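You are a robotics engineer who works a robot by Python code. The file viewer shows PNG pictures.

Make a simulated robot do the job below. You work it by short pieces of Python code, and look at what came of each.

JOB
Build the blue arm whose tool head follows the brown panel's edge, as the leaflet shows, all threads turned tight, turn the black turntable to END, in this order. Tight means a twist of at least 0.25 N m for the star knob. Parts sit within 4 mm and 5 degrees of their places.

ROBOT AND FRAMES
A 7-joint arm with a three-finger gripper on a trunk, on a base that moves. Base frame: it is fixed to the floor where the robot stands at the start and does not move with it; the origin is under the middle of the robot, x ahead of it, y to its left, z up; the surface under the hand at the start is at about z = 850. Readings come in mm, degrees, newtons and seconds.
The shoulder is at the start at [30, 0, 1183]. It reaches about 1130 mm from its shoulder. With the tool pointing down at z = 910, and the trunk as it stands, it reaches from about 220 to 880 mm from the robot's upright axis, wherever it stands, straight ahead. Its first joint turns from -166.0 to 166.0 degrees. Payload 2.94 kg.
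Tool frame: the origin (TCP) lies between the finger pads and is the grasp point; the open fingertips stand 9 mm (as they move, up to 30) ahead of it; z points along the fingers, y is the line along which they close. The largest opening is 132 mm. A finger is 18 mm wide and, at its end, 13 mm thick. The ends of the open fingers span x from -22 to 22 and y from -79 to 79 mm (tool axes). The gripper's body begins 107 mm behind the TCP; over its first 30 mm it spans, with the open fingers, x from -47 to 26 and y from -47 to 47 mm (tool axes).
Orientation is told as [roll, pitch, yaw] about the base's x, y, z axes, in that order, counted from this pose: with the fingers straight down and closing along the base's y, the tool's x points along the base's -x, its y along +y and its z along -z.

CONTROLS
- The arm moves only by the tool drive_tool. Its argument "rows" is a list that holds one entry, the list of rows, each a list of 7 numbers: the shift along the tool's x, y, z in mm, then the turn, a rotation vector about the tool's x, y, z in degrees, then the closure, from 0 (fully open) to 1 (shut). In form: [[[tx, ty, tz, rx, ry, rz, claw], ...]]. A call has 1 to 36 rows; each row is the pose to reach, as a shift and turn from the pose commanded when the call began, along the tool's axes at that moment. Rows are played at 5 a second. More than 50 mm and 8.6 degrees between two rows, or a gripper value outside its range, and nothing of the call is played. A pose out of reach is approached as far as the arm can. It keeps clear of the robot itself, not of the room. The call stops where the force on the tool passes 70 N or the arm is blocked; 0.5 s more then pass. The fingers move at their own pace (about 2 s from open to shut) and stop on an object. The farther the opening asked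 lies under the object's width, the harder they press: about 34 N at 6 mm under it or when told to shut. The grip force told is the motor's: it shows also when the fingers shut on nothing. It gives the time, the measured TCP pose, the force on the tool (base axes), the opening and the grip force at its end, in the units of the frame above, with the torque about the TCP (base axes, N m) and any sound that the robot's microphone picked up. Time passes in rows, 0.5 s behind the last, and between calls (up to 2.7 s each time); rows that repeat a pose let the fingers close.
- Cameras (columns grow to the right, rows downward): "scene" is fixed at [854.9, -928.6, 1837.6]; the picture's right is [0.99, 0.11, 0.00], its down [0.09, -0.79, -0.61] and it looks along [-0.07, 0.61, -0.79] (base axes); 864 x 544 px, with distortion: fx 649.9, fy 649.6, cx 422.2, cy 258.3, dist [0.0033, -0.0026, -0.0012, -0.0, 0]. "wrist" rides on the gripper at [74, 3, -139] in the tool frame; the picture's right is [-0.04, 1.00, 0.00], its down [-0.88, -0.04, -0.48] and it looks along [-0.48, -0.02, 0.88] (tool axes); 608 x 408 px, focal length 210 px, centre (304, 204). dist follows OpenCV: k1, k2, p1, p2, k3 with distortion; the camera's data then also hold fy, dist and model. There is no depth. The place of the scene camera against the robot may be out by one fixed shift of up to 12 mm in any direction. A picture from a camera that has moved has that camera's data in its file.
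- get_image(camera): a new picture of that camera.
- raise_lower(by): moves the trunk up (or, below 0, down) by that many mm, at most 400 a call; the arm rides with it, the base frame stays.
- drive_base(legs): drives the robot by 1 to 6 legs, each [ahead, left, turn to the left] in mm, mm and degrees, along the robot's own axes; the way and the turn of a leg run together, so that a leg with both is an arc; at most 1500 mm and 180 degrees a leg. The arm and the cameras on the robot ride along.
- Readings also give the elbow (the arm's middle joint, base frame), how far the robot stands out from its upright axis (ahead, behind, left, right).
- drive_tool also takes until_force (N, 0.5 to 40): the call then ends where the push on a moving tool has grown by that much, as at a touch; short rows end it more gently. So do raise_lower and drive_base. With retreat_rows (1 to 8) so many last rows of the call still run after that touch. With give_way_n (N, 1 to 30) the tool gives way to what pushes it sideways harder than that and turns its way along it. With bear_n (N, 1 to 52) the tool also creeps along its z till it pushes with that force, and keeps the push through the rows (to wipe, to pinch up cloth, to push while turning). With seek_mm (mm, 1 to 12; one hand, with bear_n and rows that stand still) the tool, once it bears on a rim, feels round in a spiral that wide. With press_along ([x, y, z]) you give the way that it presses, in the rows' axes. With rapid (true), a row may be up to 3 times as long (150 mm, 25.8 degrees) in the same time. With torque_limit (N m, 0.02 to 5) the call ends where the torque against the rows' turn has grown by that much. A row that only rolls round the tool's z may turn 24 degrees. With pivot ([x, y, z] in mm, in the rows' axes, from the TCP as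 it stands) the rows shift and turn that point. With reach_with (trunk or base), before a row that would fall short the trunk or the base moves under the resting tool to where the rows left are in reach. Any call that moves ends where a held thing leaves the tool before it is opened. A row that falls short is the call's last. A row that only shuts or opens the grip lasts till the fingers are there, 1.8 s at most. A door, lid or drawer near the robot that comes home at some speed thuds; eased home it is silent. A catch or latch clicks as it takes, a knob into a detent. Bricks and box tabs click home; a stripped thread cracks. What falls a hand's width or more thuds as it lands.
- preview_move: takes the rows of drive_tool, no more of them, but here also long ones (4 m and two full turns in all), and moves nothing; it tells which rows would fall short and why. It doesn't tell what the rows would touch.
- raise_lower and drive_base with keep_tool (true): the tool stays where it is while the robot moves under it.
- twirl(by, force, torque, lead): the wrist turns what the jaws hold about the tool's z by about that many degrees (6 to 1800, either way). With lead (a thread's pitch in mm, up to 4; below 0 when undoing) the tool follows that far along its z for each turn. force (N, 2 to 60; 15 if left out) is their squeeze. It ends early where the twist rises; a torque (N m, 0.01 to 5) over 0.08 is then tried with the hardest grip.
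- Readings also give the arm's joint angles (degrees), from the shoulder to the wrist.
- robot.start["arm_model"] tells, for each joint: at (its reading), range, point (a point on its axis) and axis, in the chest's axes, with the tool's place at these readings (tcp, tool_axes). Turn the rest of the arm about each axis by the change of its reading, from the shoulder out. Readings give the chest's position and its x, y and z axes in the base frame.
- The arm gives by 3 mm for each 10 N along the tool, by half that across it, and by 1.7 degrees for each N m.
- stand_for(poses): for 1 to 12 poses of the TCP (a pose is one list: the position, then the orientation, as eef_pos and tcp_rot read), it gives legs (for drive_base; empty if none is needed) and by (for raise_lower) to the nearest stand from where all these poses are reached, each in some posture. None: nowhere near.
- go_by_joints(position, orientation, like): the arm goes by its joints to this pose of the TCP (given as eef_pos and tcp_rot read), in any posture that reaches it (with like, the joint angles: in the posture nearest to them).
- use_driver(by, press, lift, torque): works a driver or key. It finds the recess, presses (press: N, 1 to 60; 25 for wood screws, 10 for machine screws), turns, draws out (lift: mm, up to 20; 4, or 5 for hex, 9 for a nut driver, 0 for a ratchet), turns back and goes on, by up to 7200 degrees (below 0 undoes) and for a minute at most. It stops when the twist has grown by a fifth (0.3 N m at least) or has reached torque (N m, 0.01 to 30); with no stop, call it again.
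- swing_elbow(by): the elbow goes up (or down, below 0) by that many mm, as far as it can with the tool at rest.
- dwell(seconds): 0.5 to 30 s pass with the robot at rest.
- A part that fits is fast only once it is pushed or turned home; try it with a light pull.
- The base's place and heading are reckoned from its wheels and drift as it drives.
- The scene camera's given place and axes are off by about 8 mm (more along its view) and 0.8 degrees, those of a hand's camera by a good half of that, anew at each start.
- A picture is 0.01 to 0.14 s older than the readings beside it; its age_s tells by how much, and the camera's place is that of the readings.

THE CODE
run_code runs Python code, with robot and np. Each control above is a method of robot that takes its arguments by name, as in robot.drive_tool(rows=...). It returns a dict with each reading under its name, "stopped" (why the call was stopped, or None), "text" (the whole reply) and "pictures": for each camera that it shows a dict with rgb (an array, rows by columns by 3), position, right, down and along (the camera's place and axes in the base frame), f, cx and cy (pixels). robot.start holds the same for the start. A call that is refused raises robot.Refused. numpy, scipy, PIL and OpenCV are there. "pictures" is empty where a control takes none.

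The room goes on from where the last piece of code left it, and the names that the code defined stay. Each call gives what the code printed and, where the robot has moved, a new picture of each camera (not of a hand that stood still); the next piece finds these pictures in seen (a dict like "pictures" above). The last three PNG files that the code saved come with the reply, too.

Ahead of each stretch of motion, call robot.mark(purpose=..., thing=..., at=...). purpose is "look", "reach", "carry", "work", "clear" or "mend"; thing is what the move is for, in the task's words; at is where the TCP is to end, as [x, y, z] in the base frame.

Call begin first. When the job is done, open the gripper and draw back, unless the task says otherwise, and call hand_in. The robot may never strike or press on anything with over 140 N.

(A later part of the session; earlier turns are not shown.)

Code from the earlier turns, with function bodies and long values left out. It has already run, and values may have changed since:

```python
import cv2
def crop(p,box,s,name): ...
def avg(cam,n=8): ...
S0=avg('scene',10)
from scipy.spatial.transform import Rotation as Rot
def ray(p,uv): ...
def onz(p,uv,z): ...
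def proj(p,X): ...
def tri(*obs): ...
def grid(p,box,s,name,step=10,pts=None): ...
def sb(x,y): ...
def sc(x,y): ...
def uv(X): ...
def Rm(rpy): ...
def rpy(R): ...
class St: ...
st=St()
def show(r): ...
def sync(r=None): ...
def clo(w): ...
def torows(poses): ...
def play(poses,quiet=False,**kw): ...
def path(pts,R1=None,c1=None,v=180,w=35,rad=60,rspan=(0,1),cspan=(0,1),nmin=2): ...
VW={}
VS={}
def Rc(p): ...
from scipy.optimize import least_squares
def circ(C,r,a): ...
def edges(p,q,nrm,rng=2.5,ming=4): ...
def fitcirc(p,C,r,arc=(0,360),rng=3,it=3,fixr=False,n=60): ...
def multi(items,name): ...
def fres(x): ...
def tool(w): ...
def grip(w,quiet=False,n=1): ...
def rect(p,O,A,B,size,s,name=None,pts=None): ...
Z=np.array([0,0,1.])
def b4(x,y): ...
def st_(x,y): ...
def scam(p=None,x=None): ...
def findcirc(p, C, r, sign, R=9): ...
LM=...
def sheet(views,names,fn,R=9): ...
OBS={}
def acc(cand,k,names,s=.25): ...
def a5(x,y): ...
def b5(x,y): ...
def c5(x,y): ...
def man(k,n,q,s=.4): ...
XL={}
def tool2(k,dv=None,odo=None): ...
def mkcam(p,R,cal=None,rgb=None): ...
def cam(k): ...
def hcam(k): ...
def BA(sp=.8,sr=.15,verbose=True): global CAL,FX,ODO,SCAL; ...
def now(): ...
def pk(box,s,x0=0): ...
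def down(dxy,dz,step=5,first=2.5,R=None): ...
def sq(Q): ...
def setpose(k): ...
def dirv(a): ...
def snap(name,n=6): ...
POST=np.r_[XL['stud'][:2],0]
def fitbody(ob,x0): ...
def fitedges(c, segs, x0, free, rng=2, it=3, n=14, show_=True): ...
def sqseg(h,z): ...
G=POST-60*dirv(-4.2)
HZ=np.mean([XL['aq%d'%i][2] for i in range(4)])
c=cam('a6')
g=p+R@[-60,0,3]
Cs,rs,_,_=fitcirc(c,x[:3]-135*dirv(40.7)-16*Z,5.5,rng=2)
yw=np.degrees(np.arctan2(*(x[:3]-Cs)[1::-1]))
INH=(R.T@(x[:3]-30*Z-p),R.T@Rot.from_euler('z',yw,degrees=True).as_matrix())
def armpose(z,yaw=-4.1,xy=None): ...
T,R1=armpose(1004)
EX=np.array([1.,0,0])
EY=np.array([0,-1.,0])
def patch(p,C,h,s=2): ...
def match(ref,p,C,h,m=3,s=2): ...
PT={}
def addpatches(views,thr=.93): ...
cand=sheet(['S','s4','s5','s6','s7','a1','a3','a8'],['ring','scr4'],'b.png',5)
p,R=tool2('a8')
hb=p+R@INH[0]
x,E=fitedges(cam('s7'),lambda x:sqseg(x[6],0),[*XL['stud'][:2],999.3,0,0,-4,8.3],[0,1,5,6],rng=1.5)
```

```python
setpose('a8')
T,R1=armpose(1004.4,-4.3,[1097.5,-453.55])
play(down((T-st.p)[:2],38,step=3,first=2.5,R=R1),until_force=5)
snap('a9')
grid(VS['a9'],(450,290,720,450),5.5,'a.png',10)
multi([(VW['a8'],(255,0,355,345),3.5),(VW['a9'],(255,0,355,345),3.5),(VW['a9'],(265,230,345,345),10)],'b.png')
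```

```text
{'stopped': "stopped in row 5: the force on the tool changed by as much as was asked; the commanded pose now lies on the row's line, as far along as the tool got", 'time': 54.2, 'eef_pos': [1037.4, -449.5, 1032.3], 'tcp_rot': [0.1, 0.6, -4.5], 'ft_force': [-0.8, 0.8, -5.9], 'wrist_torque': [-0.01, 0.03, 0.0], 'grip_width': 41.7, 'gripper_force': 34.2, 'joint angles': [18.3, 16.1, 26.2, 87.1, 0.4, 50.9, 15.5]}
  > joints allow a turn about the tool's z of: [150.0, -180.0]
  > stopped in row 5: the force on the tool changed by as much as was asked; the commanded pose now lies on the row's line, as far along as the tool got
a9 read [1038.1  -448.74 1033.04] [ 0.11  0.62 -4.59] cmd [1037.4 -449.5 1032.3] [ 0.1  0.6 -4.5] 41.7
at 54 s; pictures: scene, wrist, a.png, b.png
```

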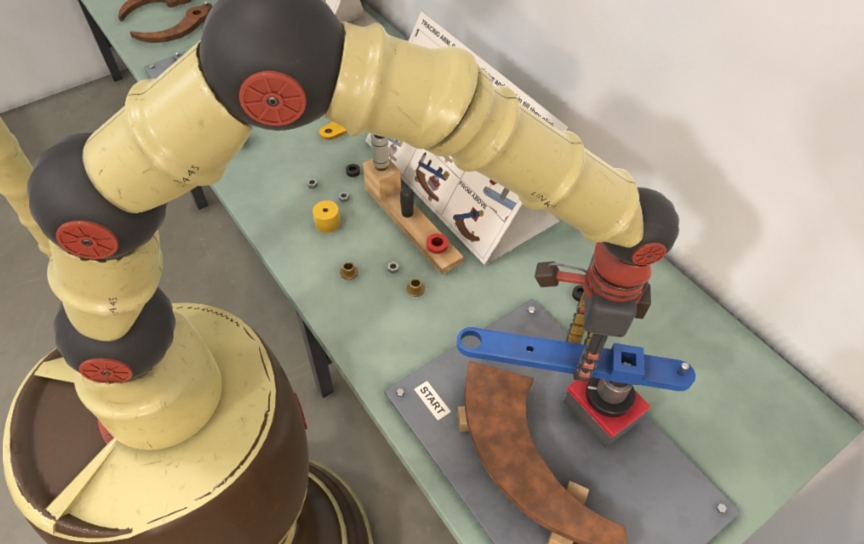

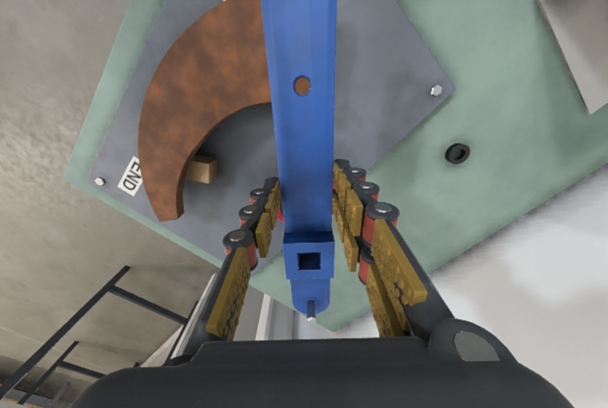

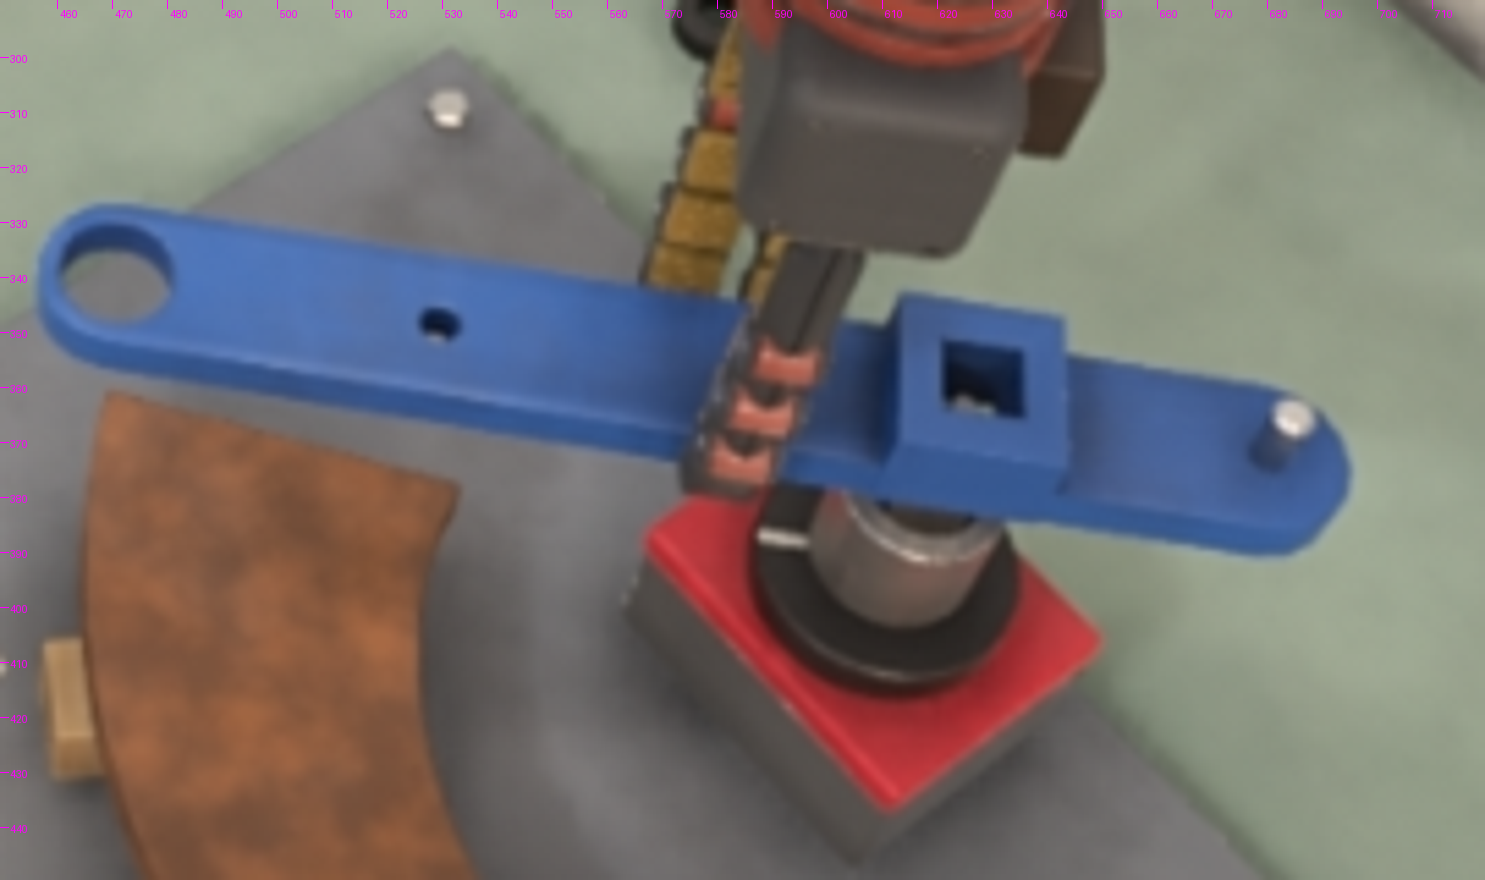

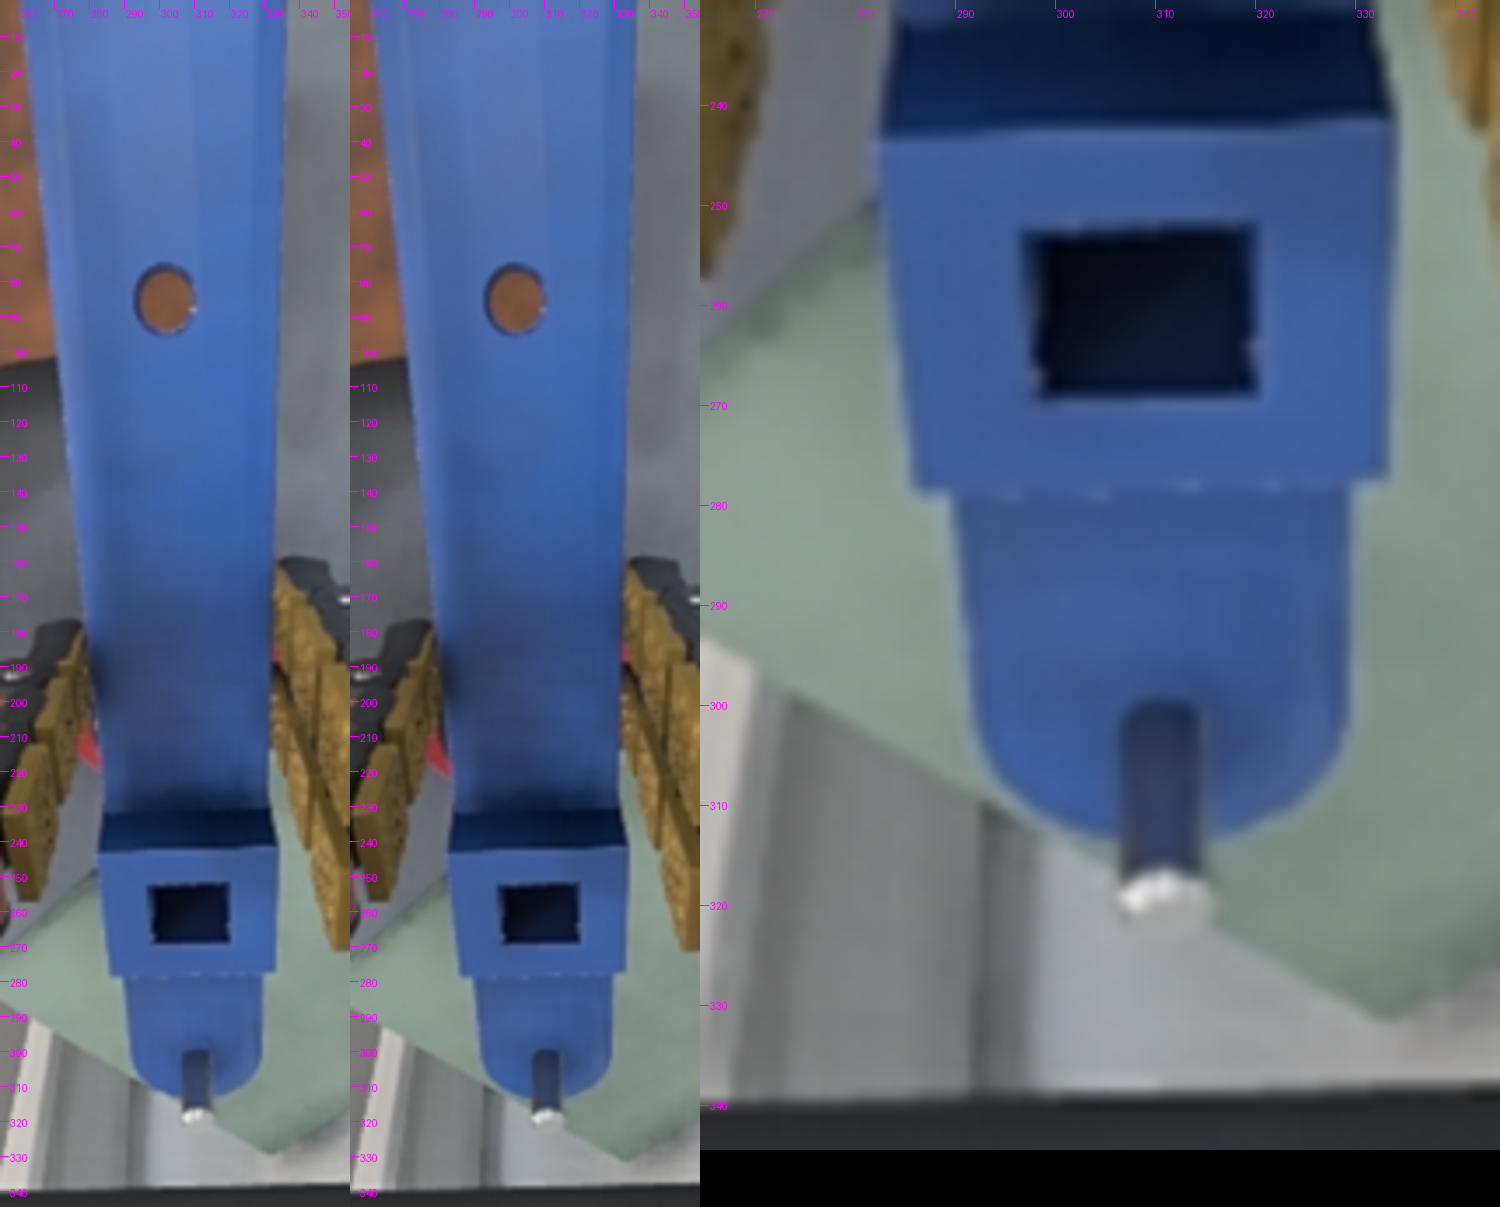

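```python
def loc(k,names='',s=.3):
    import io,contextlib
    with contextlib.redirect_stdout(io.StringIO()): addpatches([k])
    if names:
        cand=sheet([k],names.split(),'c.png',3); acc(cand,k,names,s)
    print(k,[n for kk,n in OBS if kk==k]); BA(verbose=False); p,R=tool2(k);print('tool',p,rpy(R));return p,R
def armrep(k):
    p,R=loc(k,'scr2 scr4',.4);hb=p+R@INH[0];print('hub',hb,Rot.from_matrix(R@INH[1]).as_euler('xyz',degrees=True),XL['stud'])
    x,E=fitedges(scam(k),lambda x:sqseg(x[7],0)+sqseg(x[6],0),[*(hb+30*Z),0,0,-4,10.2,21.7],[0,1,5,6,7],rng=1.5);return hb
hb=armrep('a9')
x,E=fitedges(scam('a2'),lambda x:[((-10,10,-22),(-10,10,-3)),((10,-10,-22),(10,-10,-3))],[*XL['stud'][:2],999.3,0,0,-4.3,10],[0],rng=1.5)
P8=np.array([XL['stud']*[1,1,0]+z*Z+10*(a*dirv(-4.3)+b*dirv(85.7)) for a in(-1,1) for b in (-1,1) for z in (970,985,997.3)]+[XL['stud']])
multi([(scam('a2'),(600,350,640,400),18,proj(scam(),P8)),(cam('s7'),(275,175,340,245),12,proj(cam('s7'),P8))],'a.png')
multi([(cam('a4'),(0,150,90,215),14,proj(cam('a4'),P8))],'b.png')
```

```text
a9 ['p1', 'p2', 'p3', 'p4', 'p5', 'p6', 'p7', 'p8', 'end', 'scr2', 'scr4']
CAL [  71.89    0.66 -134.79   -0.07   -0.05    0.02] [0.39 0.24 0.84 0.07 0.09 0.07]
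SCAL [ 2.05  3.03 -9.77  0.08 -0.19 -0.19] ODO [ 1.92  0.9  -0.12]
a6 [-0.36  1.04 -0.12 -0.02 -0.03 -0.02] rms 0.20 []
a7 [ 0.44 -0.25  0.11 -0.03 -0.01 -0.  ] rms 0.15 []
a8 [-0.81 -0.5  -0.37 -0.01  0.04  0.03] rms 0.23 []
a9 [-0.09  0.33  0.25 -0.07  0.01  0.02] rms 0.25 []
tool [1038.01 -448.41 1033.3 ] [ 0.04  0.62 -4.57]
hub [1097.96 -453.16 1000.06] [ 0.16  0.09 -4.34] [1097.45 -453.68 1014.31]
[1097.85 -453.92 1030.06    0.      0.     -3.82   10.06   21.39] res 0.17 [14, 14, 14, 13, 5, 14, 14, 14]
[1097.53 -453.68  999.3     0.      0.     -4.3    10.  ] res 0.21 [14, 7]
at 54 s; pictures: c.png, a.png, b.png
```

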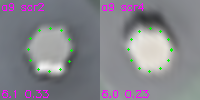

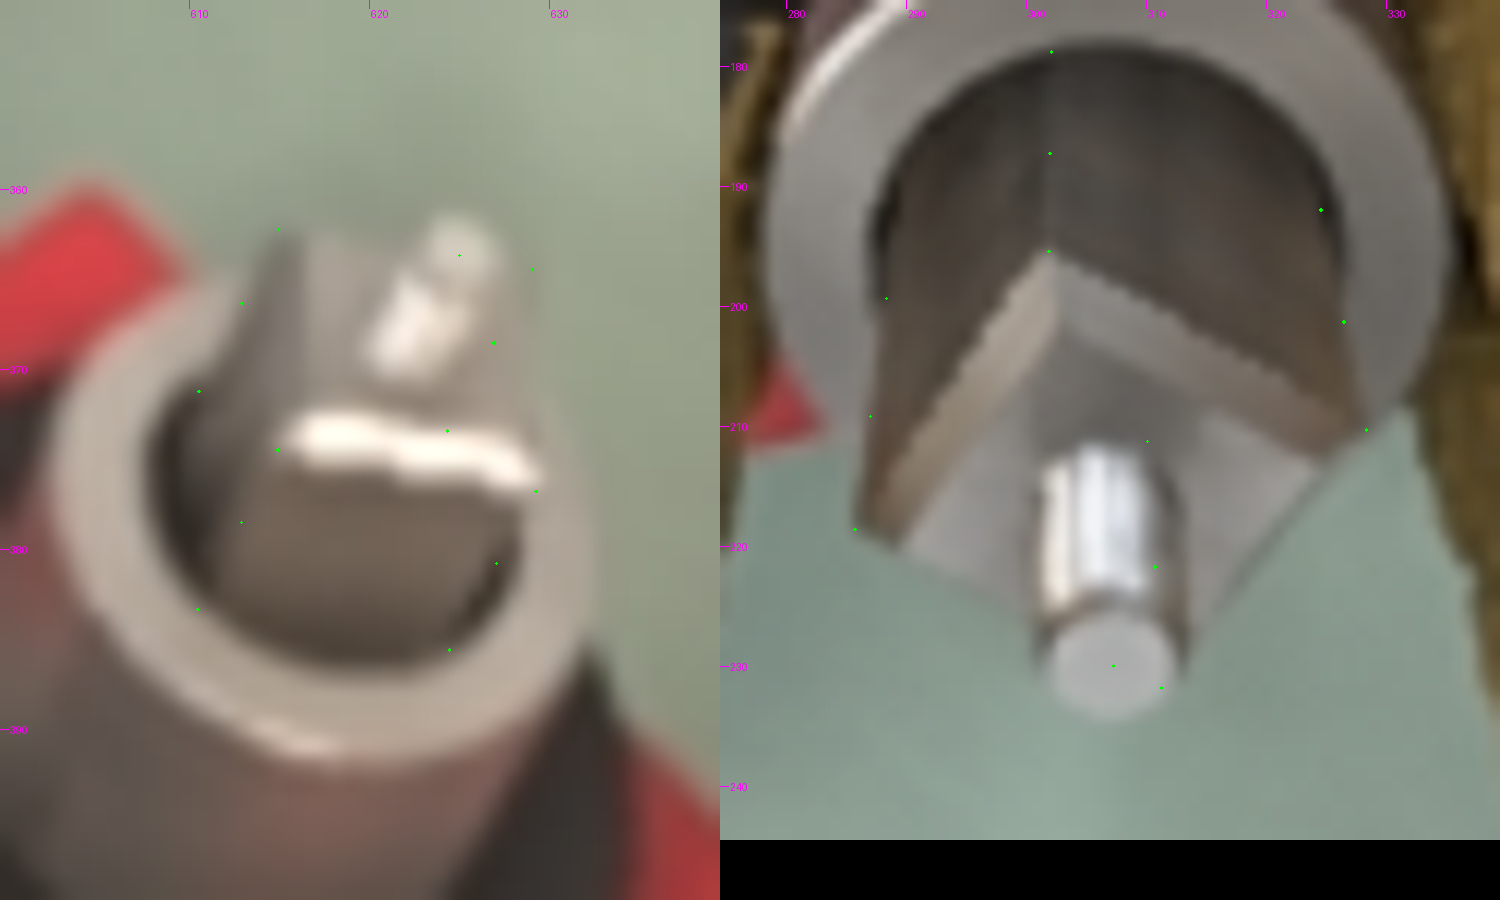

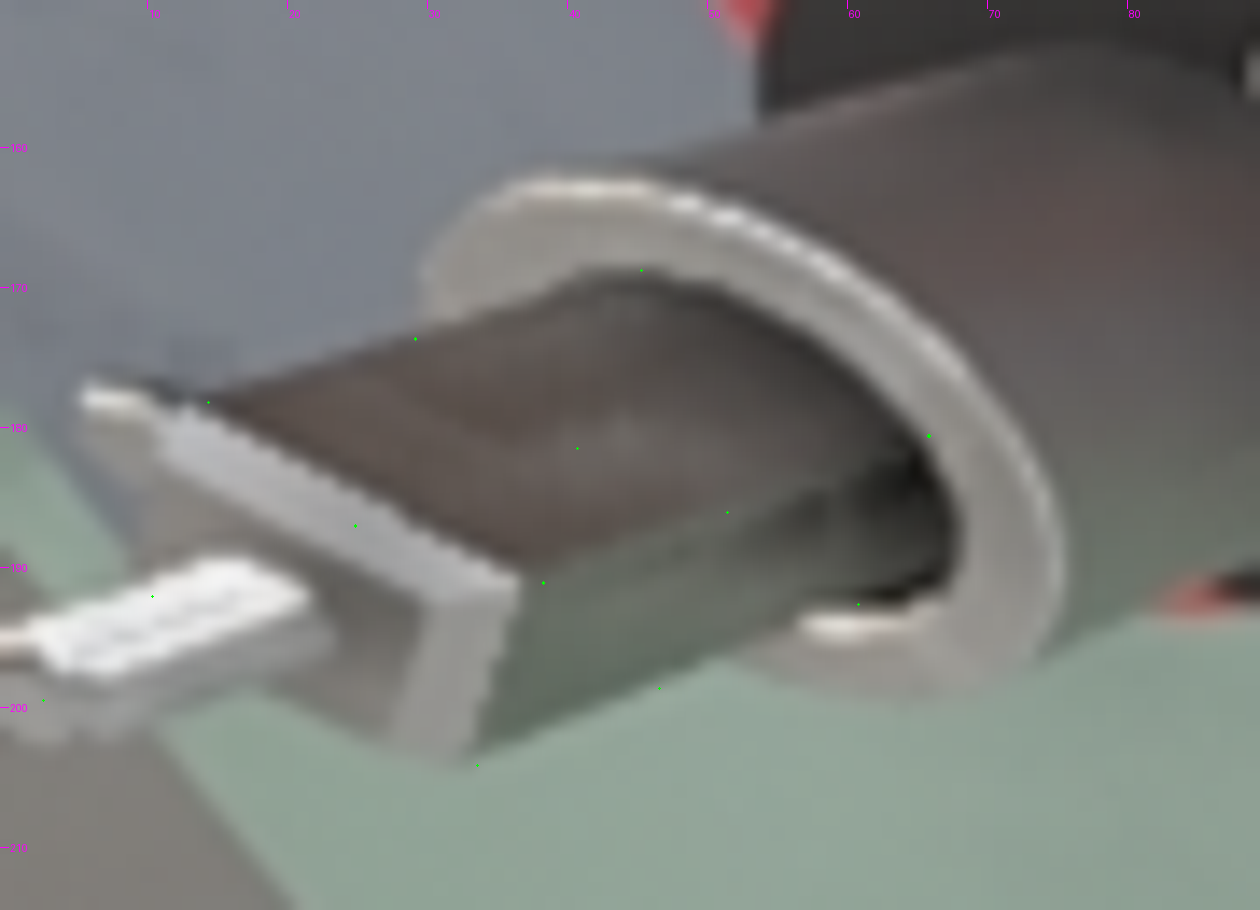

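```python
setpose('a9')
ps=down((-.45,-.25),3.2,step=1,first=.8)
r=play(ps+[ps[-1]]*3)
snap('a10');hb=armrep('a10')
```

```text
{'stopped': None, 'time': 55.9, 'eef_pos': [1036.9, -448.8, 1032.4], 'tcp_rot': [0.0, 0.0, -4.8], 'ft_force': [-2.9, -2.3, 1.1], 'wrist_torque': [-0.1, -0.15, -0.09], 'grip_width': 41.7, 'gripper_force': 34.1, 'joint angles': [18.1, 15.9, 26.4, 87.3, 0.0, 50.2, 16.0]}
  > mean force: [-2.91, -2.19, -0.49]
  > joints allow a turn about the tool's z of: [150.0, -180.0]
a10 read [1036.56 -448.95 1031.88] [ 0.01  0.05 -4.83] cmd [1037.56 -448.66 1030.1 ] [ 0.04  0.62 -4.57] 41.7
a10 ['p1', 'p2', 'p3', 'p4', 'p5', 'p6', 'p7', 'p8', 'end', 'scr2', 'scr4']
CAL [  71.9     0.68 -134.82   -0.07   -0.05    0.03] [0.39 0.23 0.82 0.07 0.08 0.07]
SCAL [ 1.86  2.98 -9.82  0.09 -0.19 -0.2 ] ODO [ 1.94  1.07 -0.13]
a7 [ 0.42 -0.25  0.1  -0.03 -0.01 -0.01] rms 0.15 []
a8 [-0.85 -0.57 -0.42 -0.    0.04  0.02] rms 0.27 []
a9 [-0.16  0.28  0.21 -0.06 -0.    0.01] rms 0.26 []
a10 [ 0.36  0.26  0.21 -0.04  0.01  0.08] rms 0.28 []
tool [1036.93 -448.68 1032.09] [-0.04  0.06 -4.74]
hub [1097.18 -453.68  999.44] [ 0.08 -0.46 -4.51] [1097.39 -453.72 1014.33]
[1096.98 -454.29 1029.44    0.      0.     -3.68   10.14   21.37] res 0.25 [14, 14, 14, 13, 13, 14, 14, 14]
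at 56 s; pictures: scene, wrist, c.png
```

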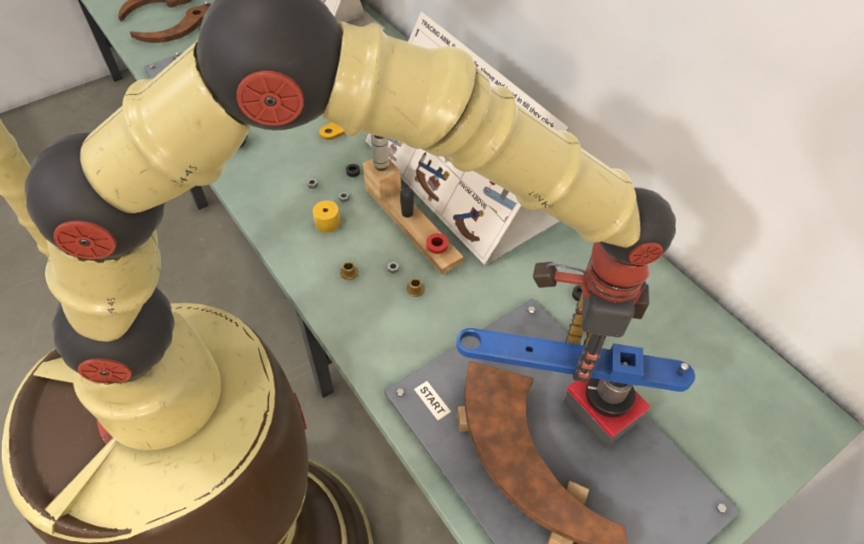

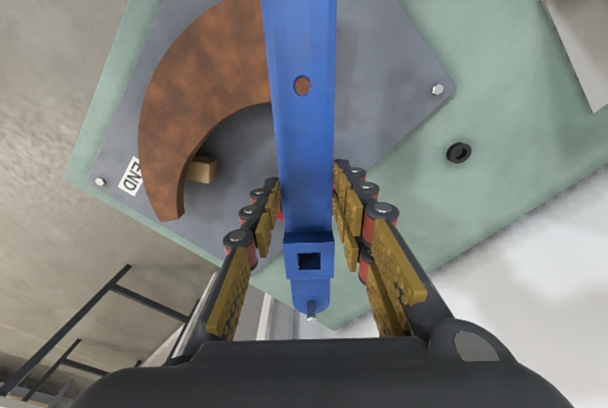

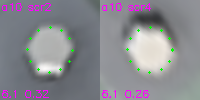

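```python
p0=st.p+[-.65,-.35,0]
ps=[(p0,st.R,1.0)]*2+[(p0-d*Z,st.R,1.0) for d in (.5,1,1.5)]
r=play(ps+[ps[-1]]*3)
snap('a11');hb=armrep('a11')
```

```text
{'stopped': None, 'time': 57.6, 'eef_pos': [1036.7, -450.0, 1029.1], 'tcp_rot': [0.0, 0.5, -4.5], 'ft_force': [2.0, -0.8, -7.0], 'wrist_torque': [0.03, -0.01, 0.03], 'grip_width': 41.7, 'gripper_force': 32.6, 'joint angles': [18.4, 15.9, 26.6, 87.5, 0.4, 50.1, 15.4]}
  > mean force: [0.94, -0.45, -6.24]
  > joints allow a turn about the tool's z of: [150.0, -180.0]
a11 read [1036.59 -448.99 1028.96] [ 0.08  0.51 -4.56] cmd [1036.91 -449.01 1028.6 ] [ 0.04  0.62 -4.57] 41.7
a11 ['p1', 'p2', 'p3', 'p4', 'p5', 'p6', 'p7', 'p8', 'end', 'scr2', 'scr4']
CAL [  71.89    0.68 -134.79   -0.06   -0.05    0.03] [0.39 0.23 0.81 0.07 0.08 0.07]
SCAL [ 1.85  3.05 -9.81  0.08 -0.19 -0.2 ] ODO [ 1.96  1.12 -0.13]
a8 [-0.87 -0.54 -0.39 -0.    0.03  0.01] rms 0.27 []
a9 [-0.18  0.3   0.23 -0.07 -0.01  0.01] rms 0.25 []
a10 [ 0.34  0.29  0.23 -0.05  0.01  0.08] rms 0.26 []
a11 [ 0.15 -0.16 -0.25  0.01  0.01  0.02] rms 0.20 []
tool [1036.74 -449.15 1028.71] [ 0.08  0.52 -4.54]
hub [1096.75 -453.84  995.57] [ 0.2  -0.   -4.31] [1097.39 -453.7  1014.33]
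[1096.64 -454.52 1025.57    0.      0.     -3.57    9.99   21.47] res 0.24 [14, 14, 14, 13, 12, 14, 14, 14]
at 58 s; pictures: scene, wrist, c.png
```

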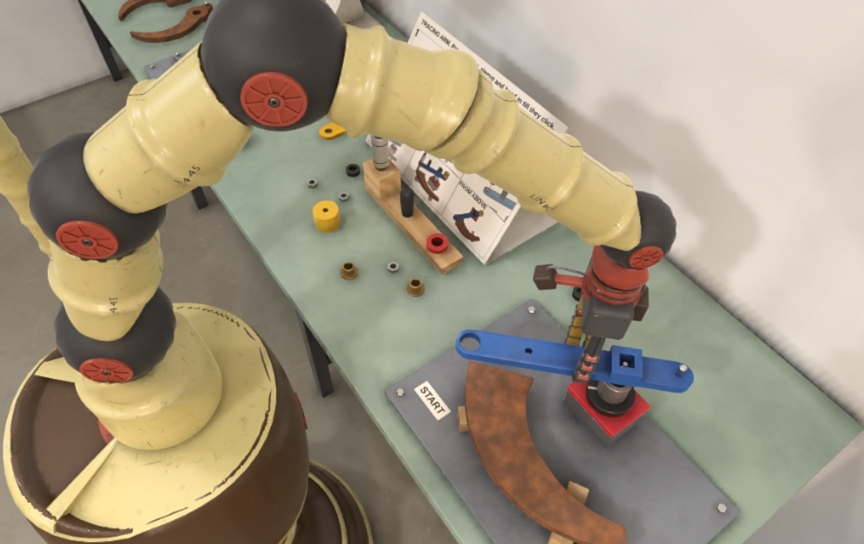

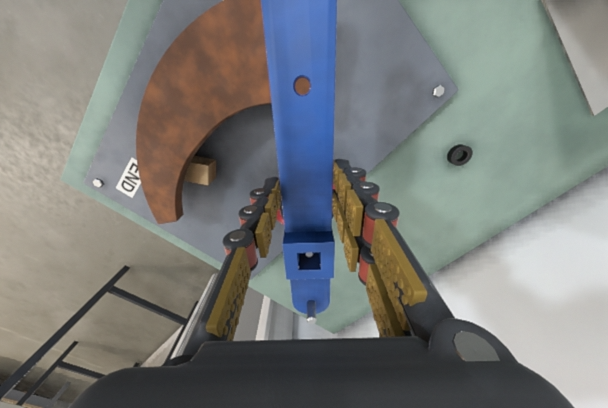

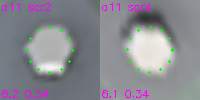

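```python
r=play(down((0.1,0),28,step=3,first=2),until_force=6)
snap('a12');hb=armrep('a12')
grid(VS['a12'],(450,290,720,450),5.5,'a.png',10)
```

```text
{'stopped': "stopped in row 11: the force on the tool changed by as much as was asked; the commanded pose now lies on the row's line, as far along as the tool got", 'time': 60.3, 'eef_pos': [1036.2, -450.5, 1004.9], 'tcp_rot': [0.0, 0.6, -4.5], 'ft_force': [-0.5, 0.4, -6.0], 'wrist_torque': [0.0, 0.03, 0.01], 'grip_width': 41.7, 'gripper_force': 33.2, 'joint angles': [18.4, 17.3, 27.6, 87.3, 0.4, 48.0, 15.3]}
  > joints allow a turn about the tool's z of: [150.0, -180.0]
  > stopped in row 11: the force on the tool changed by as much as was asked; the commanded pose now lies on the row's line, as far along as the tool got
a12 read [1037.18 -449.68 1006.01] [ 0.06  0.64 -4.57] cmd [1036.2 -450.5 1004.9] [ 0.   0.6 -4.5] 41.7
a12 ['p1', 'p2', 'p3', 'p4', 'p5', 'p6', 'p7', 'p8', 'end', 'scr2', 'scr4']
CAL [  71.91    0.69 -134.83   -0.06   -0.05    0.03] [0.38 0.23 0.8  0.07 0.08 0.07]
SCAL [ 1.76  2.95 -9.78  0.09 -0.19 -0.2 ] ODO [ 1.96  1.13 -0.13]
a9 [-0.16  0.25  0.23 -0.06 -0.    0.  ] rms 0.25 []
a10 [ 0.35  0.23  0.23 -0.04  0.02  0.08] rms 0.30 []
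a11 [ 0.17 -0.21 -0.25  0.01  0.02  0.02] rms 0.23 []
a12 [-0.11  0.39  0.06 -0.02 -0.04  0.03] rms 0.36 []
tool [1037.08 -449.29 1006.06] [ 0.04  0.61 -4.54]
hub [1097.04 -454.    972.84] [ 0.15  0.08 -4.3 ] [1097.37 -453.74 1014.36]
[1096.65 -454.78 1002.84    0.      0.     -3.37    8.33   21.65] res 0.19 [14, 14, 14, 14, 14, 14, 10, 14]
at 60 s; pictures: scene, wrist, c.png, a.png
```

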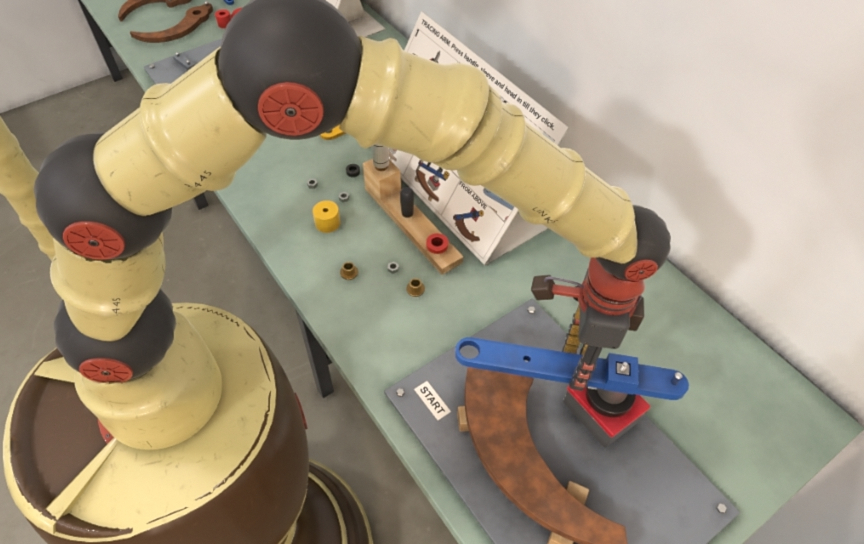

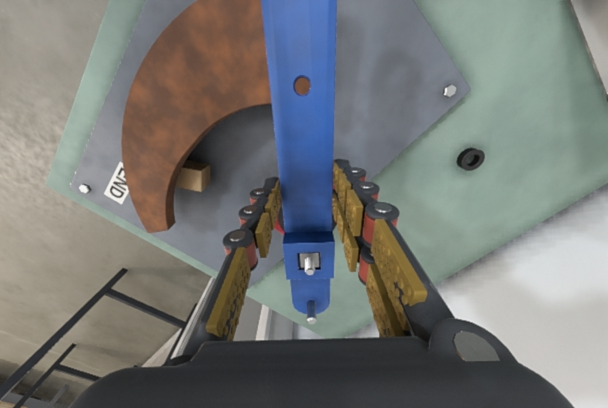

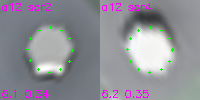

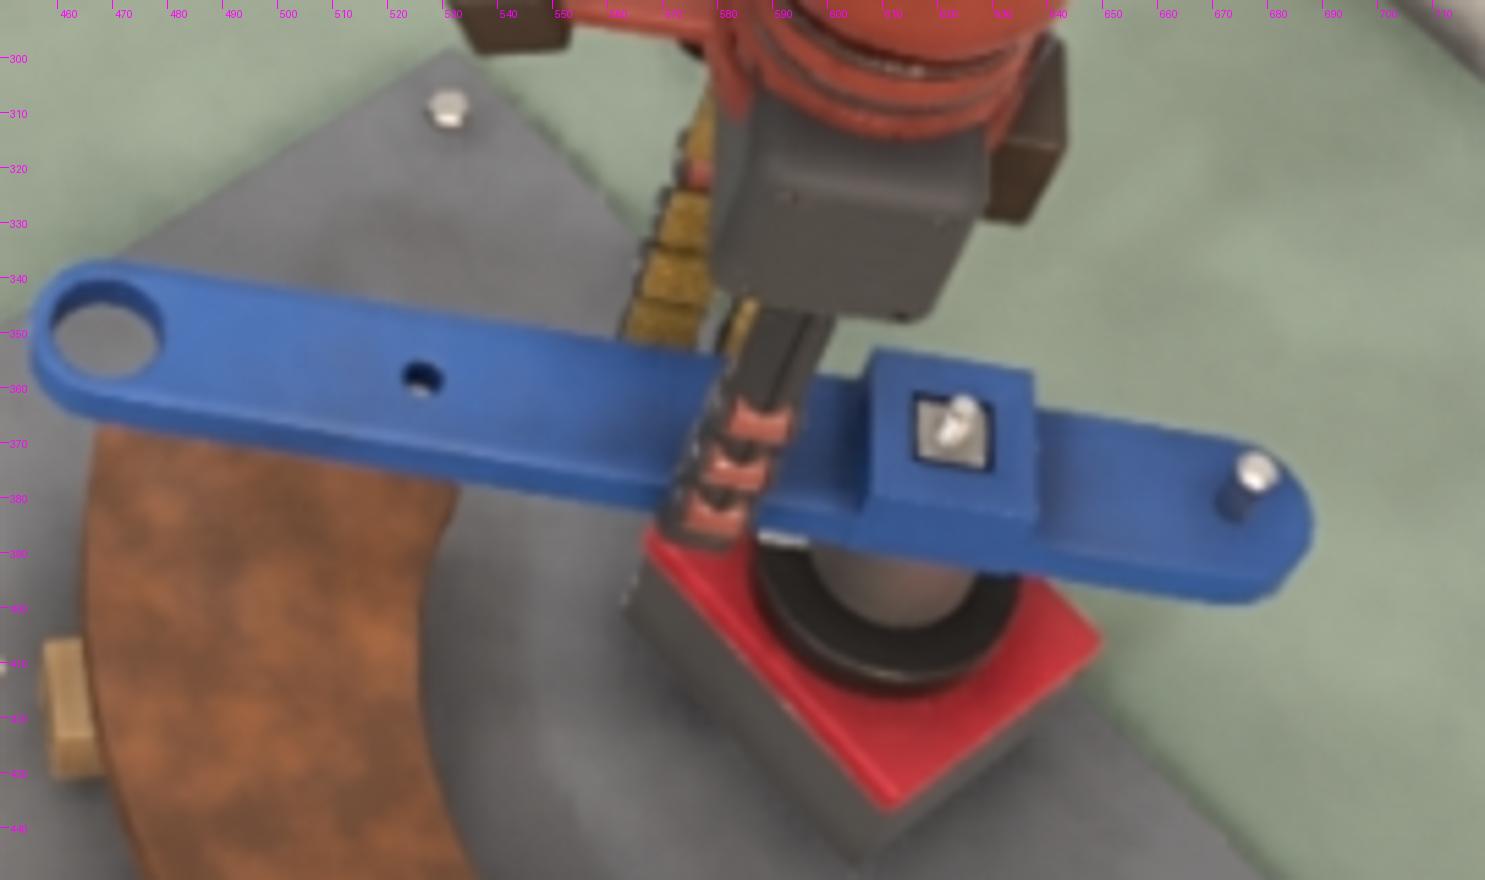

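```python
setpose('a12')
ps=[(st.p-d*Z,st.R,1.0) for d in (.6,1.2,1.6,1.6,1.6)]
r=play(ps)
snap('a13');hb=armrep('a13')
print(tool2('s7')[0],XL['mark'])
multi([(VW['a13'],(275,230,345,300),10),(VW['s0'],(400,0,445,50),12),(S0,(218,120,254,156),10)],'a.png')
```

```text
{'stopped': None, 'time': 61.4, 'eef_pos': [1036.0, -450.4, 1004.7], 'tcp_rot': [0.0, 0.3, -4.4], 'ft_force': [-2.5, -0.1, -1.6], 'wrist_torque': [-0.02, -0.11, 0.02], 'grip_width': 41.7, 'gripper_force': 33.6, 'joint angles': [18.3, 17.3, 27.6, 87.4, 0.2, 47.7, 15.5]}
  > mean force: [-1.79, -0.05, -2.68]
  > joints allow a turn about the tool's z of: [150.0, -180.0]
a13 read [1036.62 -449.83 1005.68] [ 0.05  0.36 -4.49] cmd [1037.08 -449.29 1004.46] [ 0.04  0.61 -4.54] 41.7
a13 ['p1', 'p2', 'p3', 'p4', 'p5', 'p6', 'p7', 'p8', 'end', 'scr2', 'scr4']
CAL [  71.93    0.7  -134.85   -0.06   -0.05    0.03] [0.38 0.23 0.8  0.07 0.08 0.07]
SCAL [ 1.7   2.9  -9.73  0.09 -0.19 -0.21] ODO [ 1.92  1.11 -0.13]
a10 [ 0.34  0.19  0.22 -0.04  0.02  0.08] rms 0.36 []
a11 [ 0.15 -0.26 -0.26  0.01  0.03  0.02] rms 0.27 []
a12 [-0.12  0.35  0.05 -0.02 -0.03  0.03] rms 0.31 []
a13 [ 0.21  0.4   0.15 -0.01 -0.07 -0.06] rms 0.33 []
tool [1036.82 -449.42 1005.83] [ 0.05  0.29 -4.54]
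hub [1096.97 -454.15  972.94] [ 0.16 -0.24 -4.31] [1097.34 -453.77 1014.38]
[1096.58 -454.86 1002.94    0.      0.     -3.06    8.33   21.58] res 0.22 [14, 14, 14, 14, 14, 14, 10, 14]
[1097.98 -453.31  978.57] [1068.47 -451.91  931.5 ]
at 61 s; pictures: scene, wrist, c.png, a.png
```

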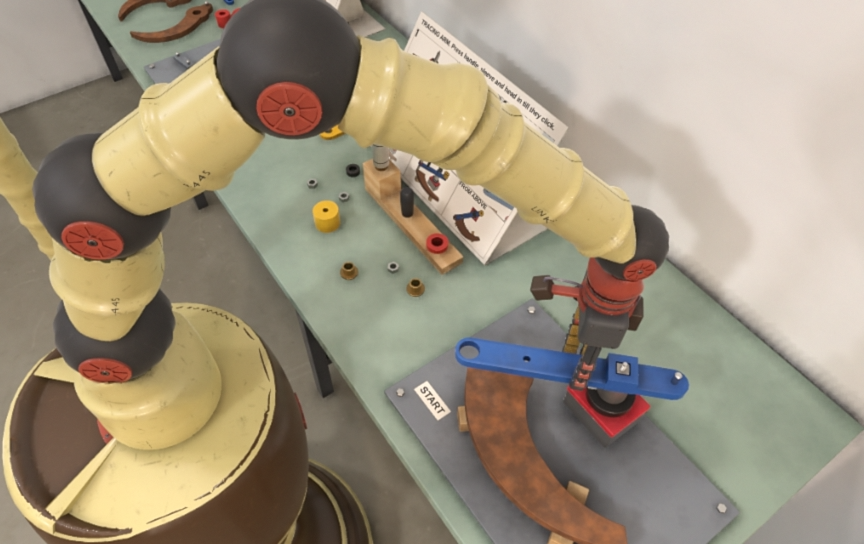

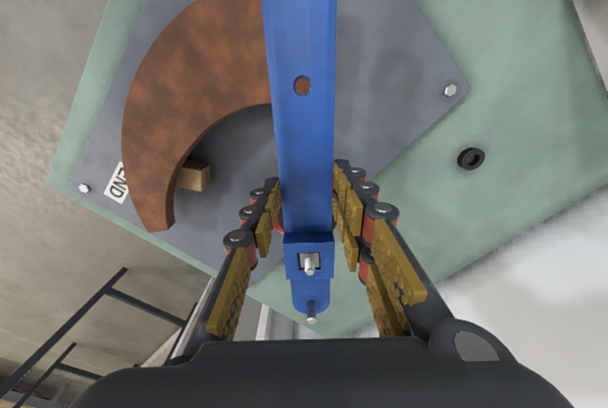

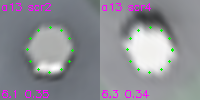

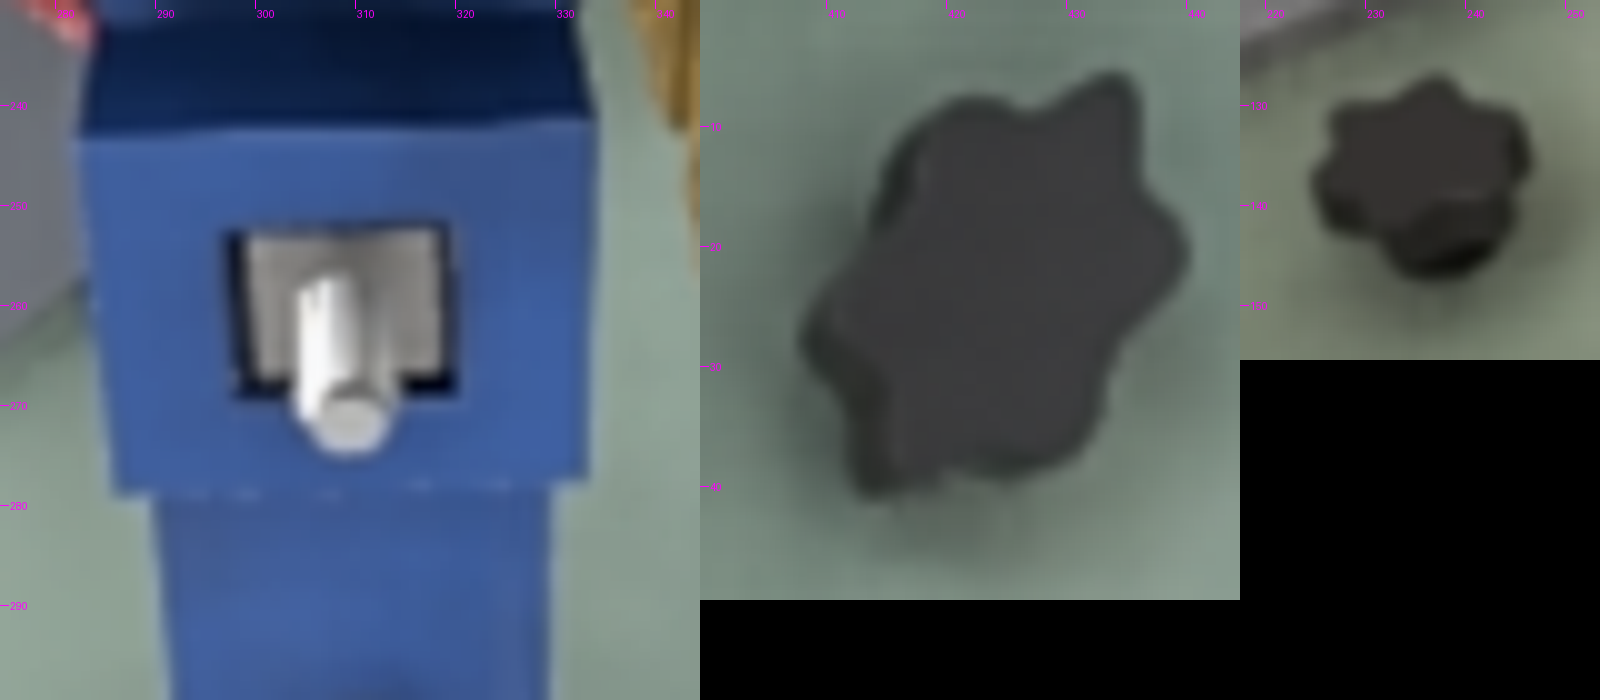

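```python
k0=pk((400,0),12,700);kS=pk((218,120),10,1240)
K,e=tri((cam('s0'),k0(1010,280)),(scam(),kS(1413,148)));print(K,e,uv(K))
for c,f,qs in [(cam('s0'),k0,[(1125,72),(1190,250),(1075,455),(895,480),(828,320),(945,105)]),(scam(),kS,[(1436,72),(1513,120),(1490,190),(1387,222),(1311,180),(1337,105)])]:
    Q=np.array([onz(c,f(*q),K[2]) for q in qs]);d=Q-Q.mean(0);print(Q.mean(0),np.linalg.norm(d,axis=1),np.degrees(np.arctan2(d[:,1],d[:,0]))%60)
for q in [(192,135),(339,76)]: print(uv(onz(scam(),q,857)))
for n in('weight','nut1','nut2','sleeve'): print(n,XL[n],uv(XL[n]))
```

```text
[343.37 103.33 877.66] [0.15, 0.15] [147.86 326.68 877.66]
[343.66 103.18 877.66] [24.16 24.36 23.96 24.09 24.52 23.35] [34.04 35.97 35.14 32.09 36.56 33.7 ]
[343.35 103.46 877.66] [24.68 22.21 23.31 23.7  22.58 23.33] [34.08 30.15 30.85 32.89 33.52 29.86]
[ 71.9  254.57 857.  ]
[ 75.11 629.21 857.  ]
weight [ 583.85 -101.5   889.11] [460.29 373.24 889.11]
nut1 [532.02  -1.69 859.16] [351.01 399.8  859.16]
nut2 [604.33 -32.01 859.16] [421.4  434.36 859.16]
sleeve [ 806.08 -150.44  880.81] [643.27 508.53 880.81]
at 61 s; pictures: none, as the robot has not moved
```

```python
robot.mark(purpose='clear',thing='blue arm',at=[1037,-449,1080])
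play([(st.p+.8*Z,st.R,clo(66))],quiet=True)
KN=np.array([343.5,103.3,0])
robot.mark(purpose='reach',thing='star knob',at=[343.5,103.3,892])
ps=path([np.r_[st.p[:2],1105],KN+1040*Z,KN+935*Z],Rm([0,0,94]),v=240,w=45,rad=70,rspan=(.08,.9));print(len(ps))
print(robot.preview_move(rows=[torows(ps)])['text'])
play(ps)
snap('k1')
grid(VW['k1'],(250,120,370,240),9,'a.png',10)
cand=sheet(['k1'],list(LM),'b.png',4)
```

```text
28
every row is in reach
{'stopped': None, 'time': 70.0, 'eef_pos': [343.9, 105.2, 928.4], 'tcp_rot': [-0.2, 0.2, 94.0], 'ft_force': [0.4, 0.4, -0.6], 'wrist_torque': [0.01, -0.02, 0.01], 'grip_width': 66.4, 'gripper_force': 0.0, 'joint angles': [-70.2, 33.6, 26.0, 72.1, -0.3, 48.3, 5.9]}
  > joints allow a turn about the tool's z of: [160.0, -170.0]
k1 read [344.11 105.6  929.15] [-0.24  0.26 93.94] cmd [343.5 103.3 935. ] [-0.  0. 94.] 66.4
at 70 s; pictures: scene, wrist, a.png, b.png
```

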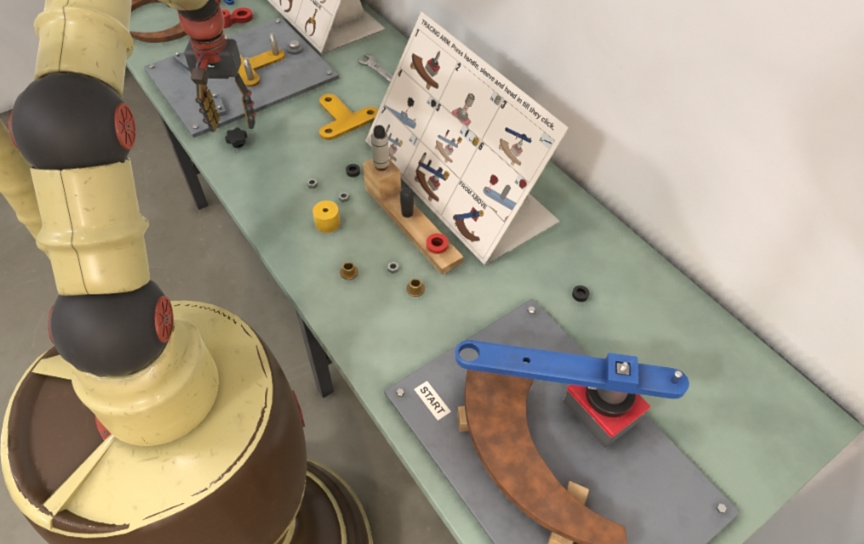

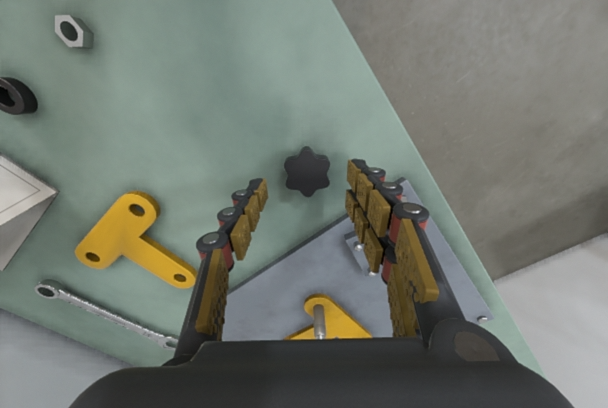

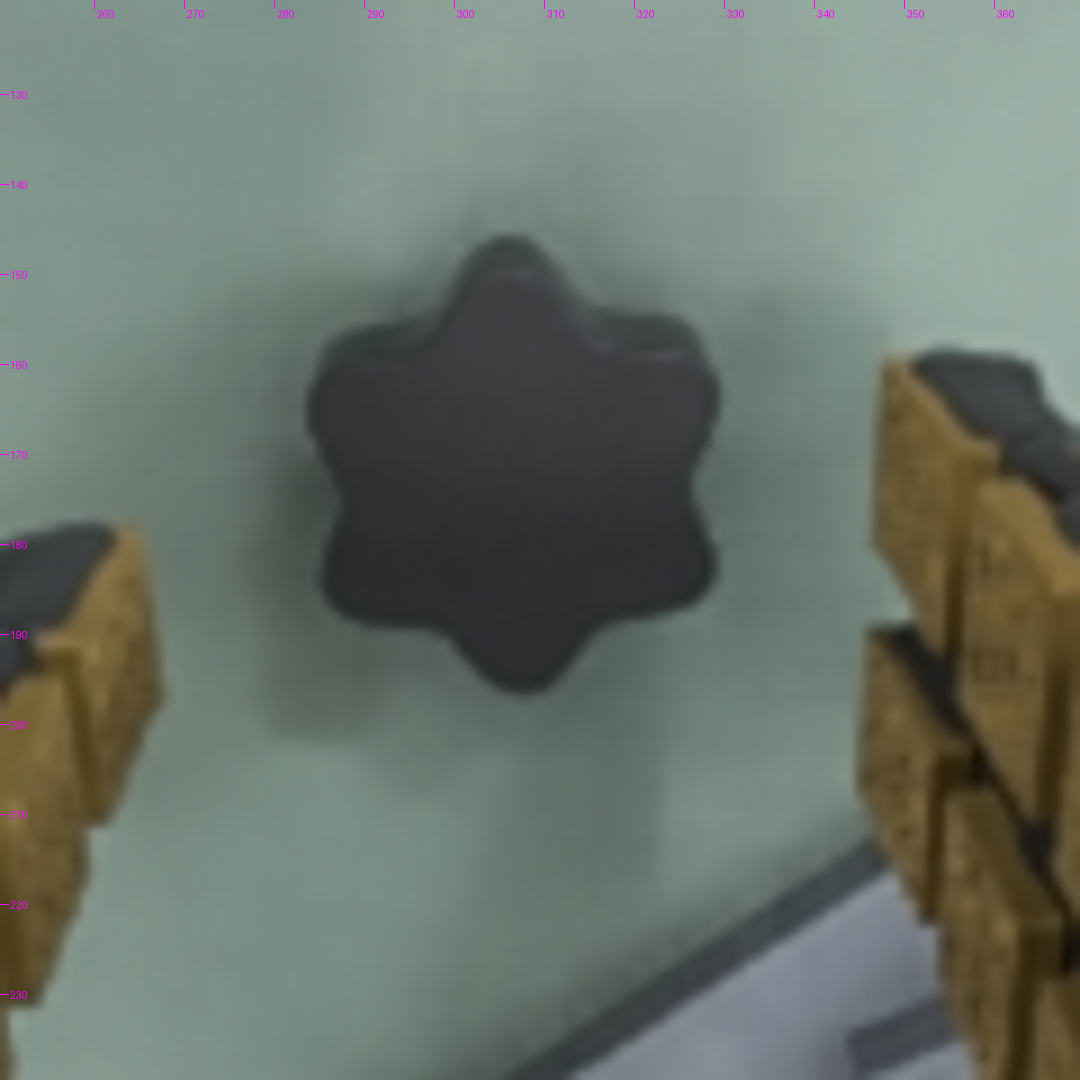

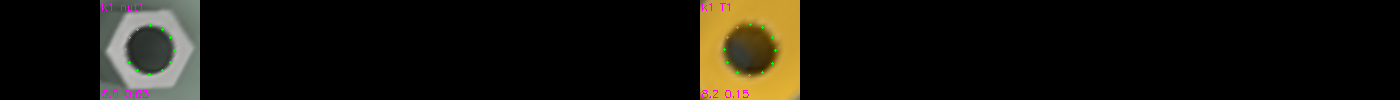

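```python
def star(x,a): return np.c_[x[0]+(x[4]+x[5]*np.cos(6*(a-np.radians(x[3]))))*np.cos(a),x[1]+(x[4]+x[5]*np.cos(6*(a-np.radians(x[3]))))*np.sin(a),np.full(len(a),x[2])]
def fitstar(c,x,span=100,free=(0,1,3,4,5),rng=2.5):
    x=np.array(x,float);free=list(free);d=x[:3]-c['position'];a=np.arctan2(d[1],d[0])+np.radians(np.linspace(-span,span,90))
    for k in range(4):
        q=proj(c,star(x,a));t=proj(c,star(x,a+.005))-q;nr=np.c_[t[:,1],-t[:,0]];nr/=np.linalg.norm(nr,axis=1)[:,None]
        P=star(x,a);T=star(x,a+.005)-P;N=np.c_[T[:,1],-T[:,0]];ok=((P-c['position'])[:,:2]*N).sum(1)>0
        e,_=edges(c,q[ok],nr[ok],rng if k==0 else 1.5,2);X=np.array([onz(c,v,x[2]) for v in e])
        def f(y):
            z=x.copy();z[free]=y;D=X[:,:2]-z[:2];return np.hypot(*D.T)-z[4]-z[5]*np.cos(6*(np.arctan2(D[:,1],D[:,0])-np.radians(z[3])))
        s=least_squares(f,x[free],loss='soft_l1',f_scale=.2);x[free]=s.x
    print(x,np.median(abs(s.fun)).round(2));return x
acc(cand,'k1','nut1 T1');BA(verbose=False)
for k in('k1','s0','S'):
    c=scam() if k=='S' else cam(k);x=fitstar(c,[343.5,103.3,878,34,21.3,2.7]);man(k,'knob',proj(c,x[:3]),.25)
BA(verbose=False);p,R=tool2('k1');print(XL['knob'],p,rpy(R),R.T@(XL['knob']-p))
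```

```text
CAL [  71.92    0.73 -134.86   -0.05   -0.05    0.03] [0.38 0.2  0.79 0.06 0.08 0.06]
SCAL [ 1.72  2.99 -9.47  0.07 -0.19 -0.2 ] ODO [ 1.8   1.15 -0.12]
a11 [ 0.17 -0.26 -0.26  0.01  0.03  0.02] rms 0.27 []
a12 [-0.11  0.34  0.04 -0.02 -0.03  0.04] rms 0.31 []
a13 [ 0.21  0.39  0.14 -0.01 -0.07 -0.05] rms 0.33 []
k1 [ 0.07  0.11  0.4   0.01 -0.05  0.02] rms 0.12 []
[343.62 103.48 878.    34.16  20.97   2.64] 0.13
[343.61 103.66 878.    34.28  20.96   2.63] 0.16
[344.26 102.71 878.    34.22  20.77   2.4 ] 0.03
CAL [  71.9     0.73 -134.84   -0.05   -0.05    0.03] [0.38 0.19 0.79 0.06 0.08 0.06]
SCAL [ 1.82  2.97 -9.5   0.07 -0.19 -0.2 ] ODO [ 1.82  1.09 -0.12]
a11 [ 0.17 -0.26 -0.26  0.01  0.02  0.03] rms 0.27 []
a12 [-0.11  0.34  0.04 -0.02 -0.03  0.04] rms 0.31 []
a13 [ 0.22  0.39  0.14 -0.01 -0.07 -0.05] rms 0.33 []
k1 [ 0.03  0.14  0.49 -0.   -0.05 -0.  ] rms 0.08 []
[343.54 104.   876.84] [344.14 105.74 929.65] [-0.29  0.27 93.93] [ 1.46  0.99 52.81]
at 70 s; pictures: none, as the robot has not moved
```

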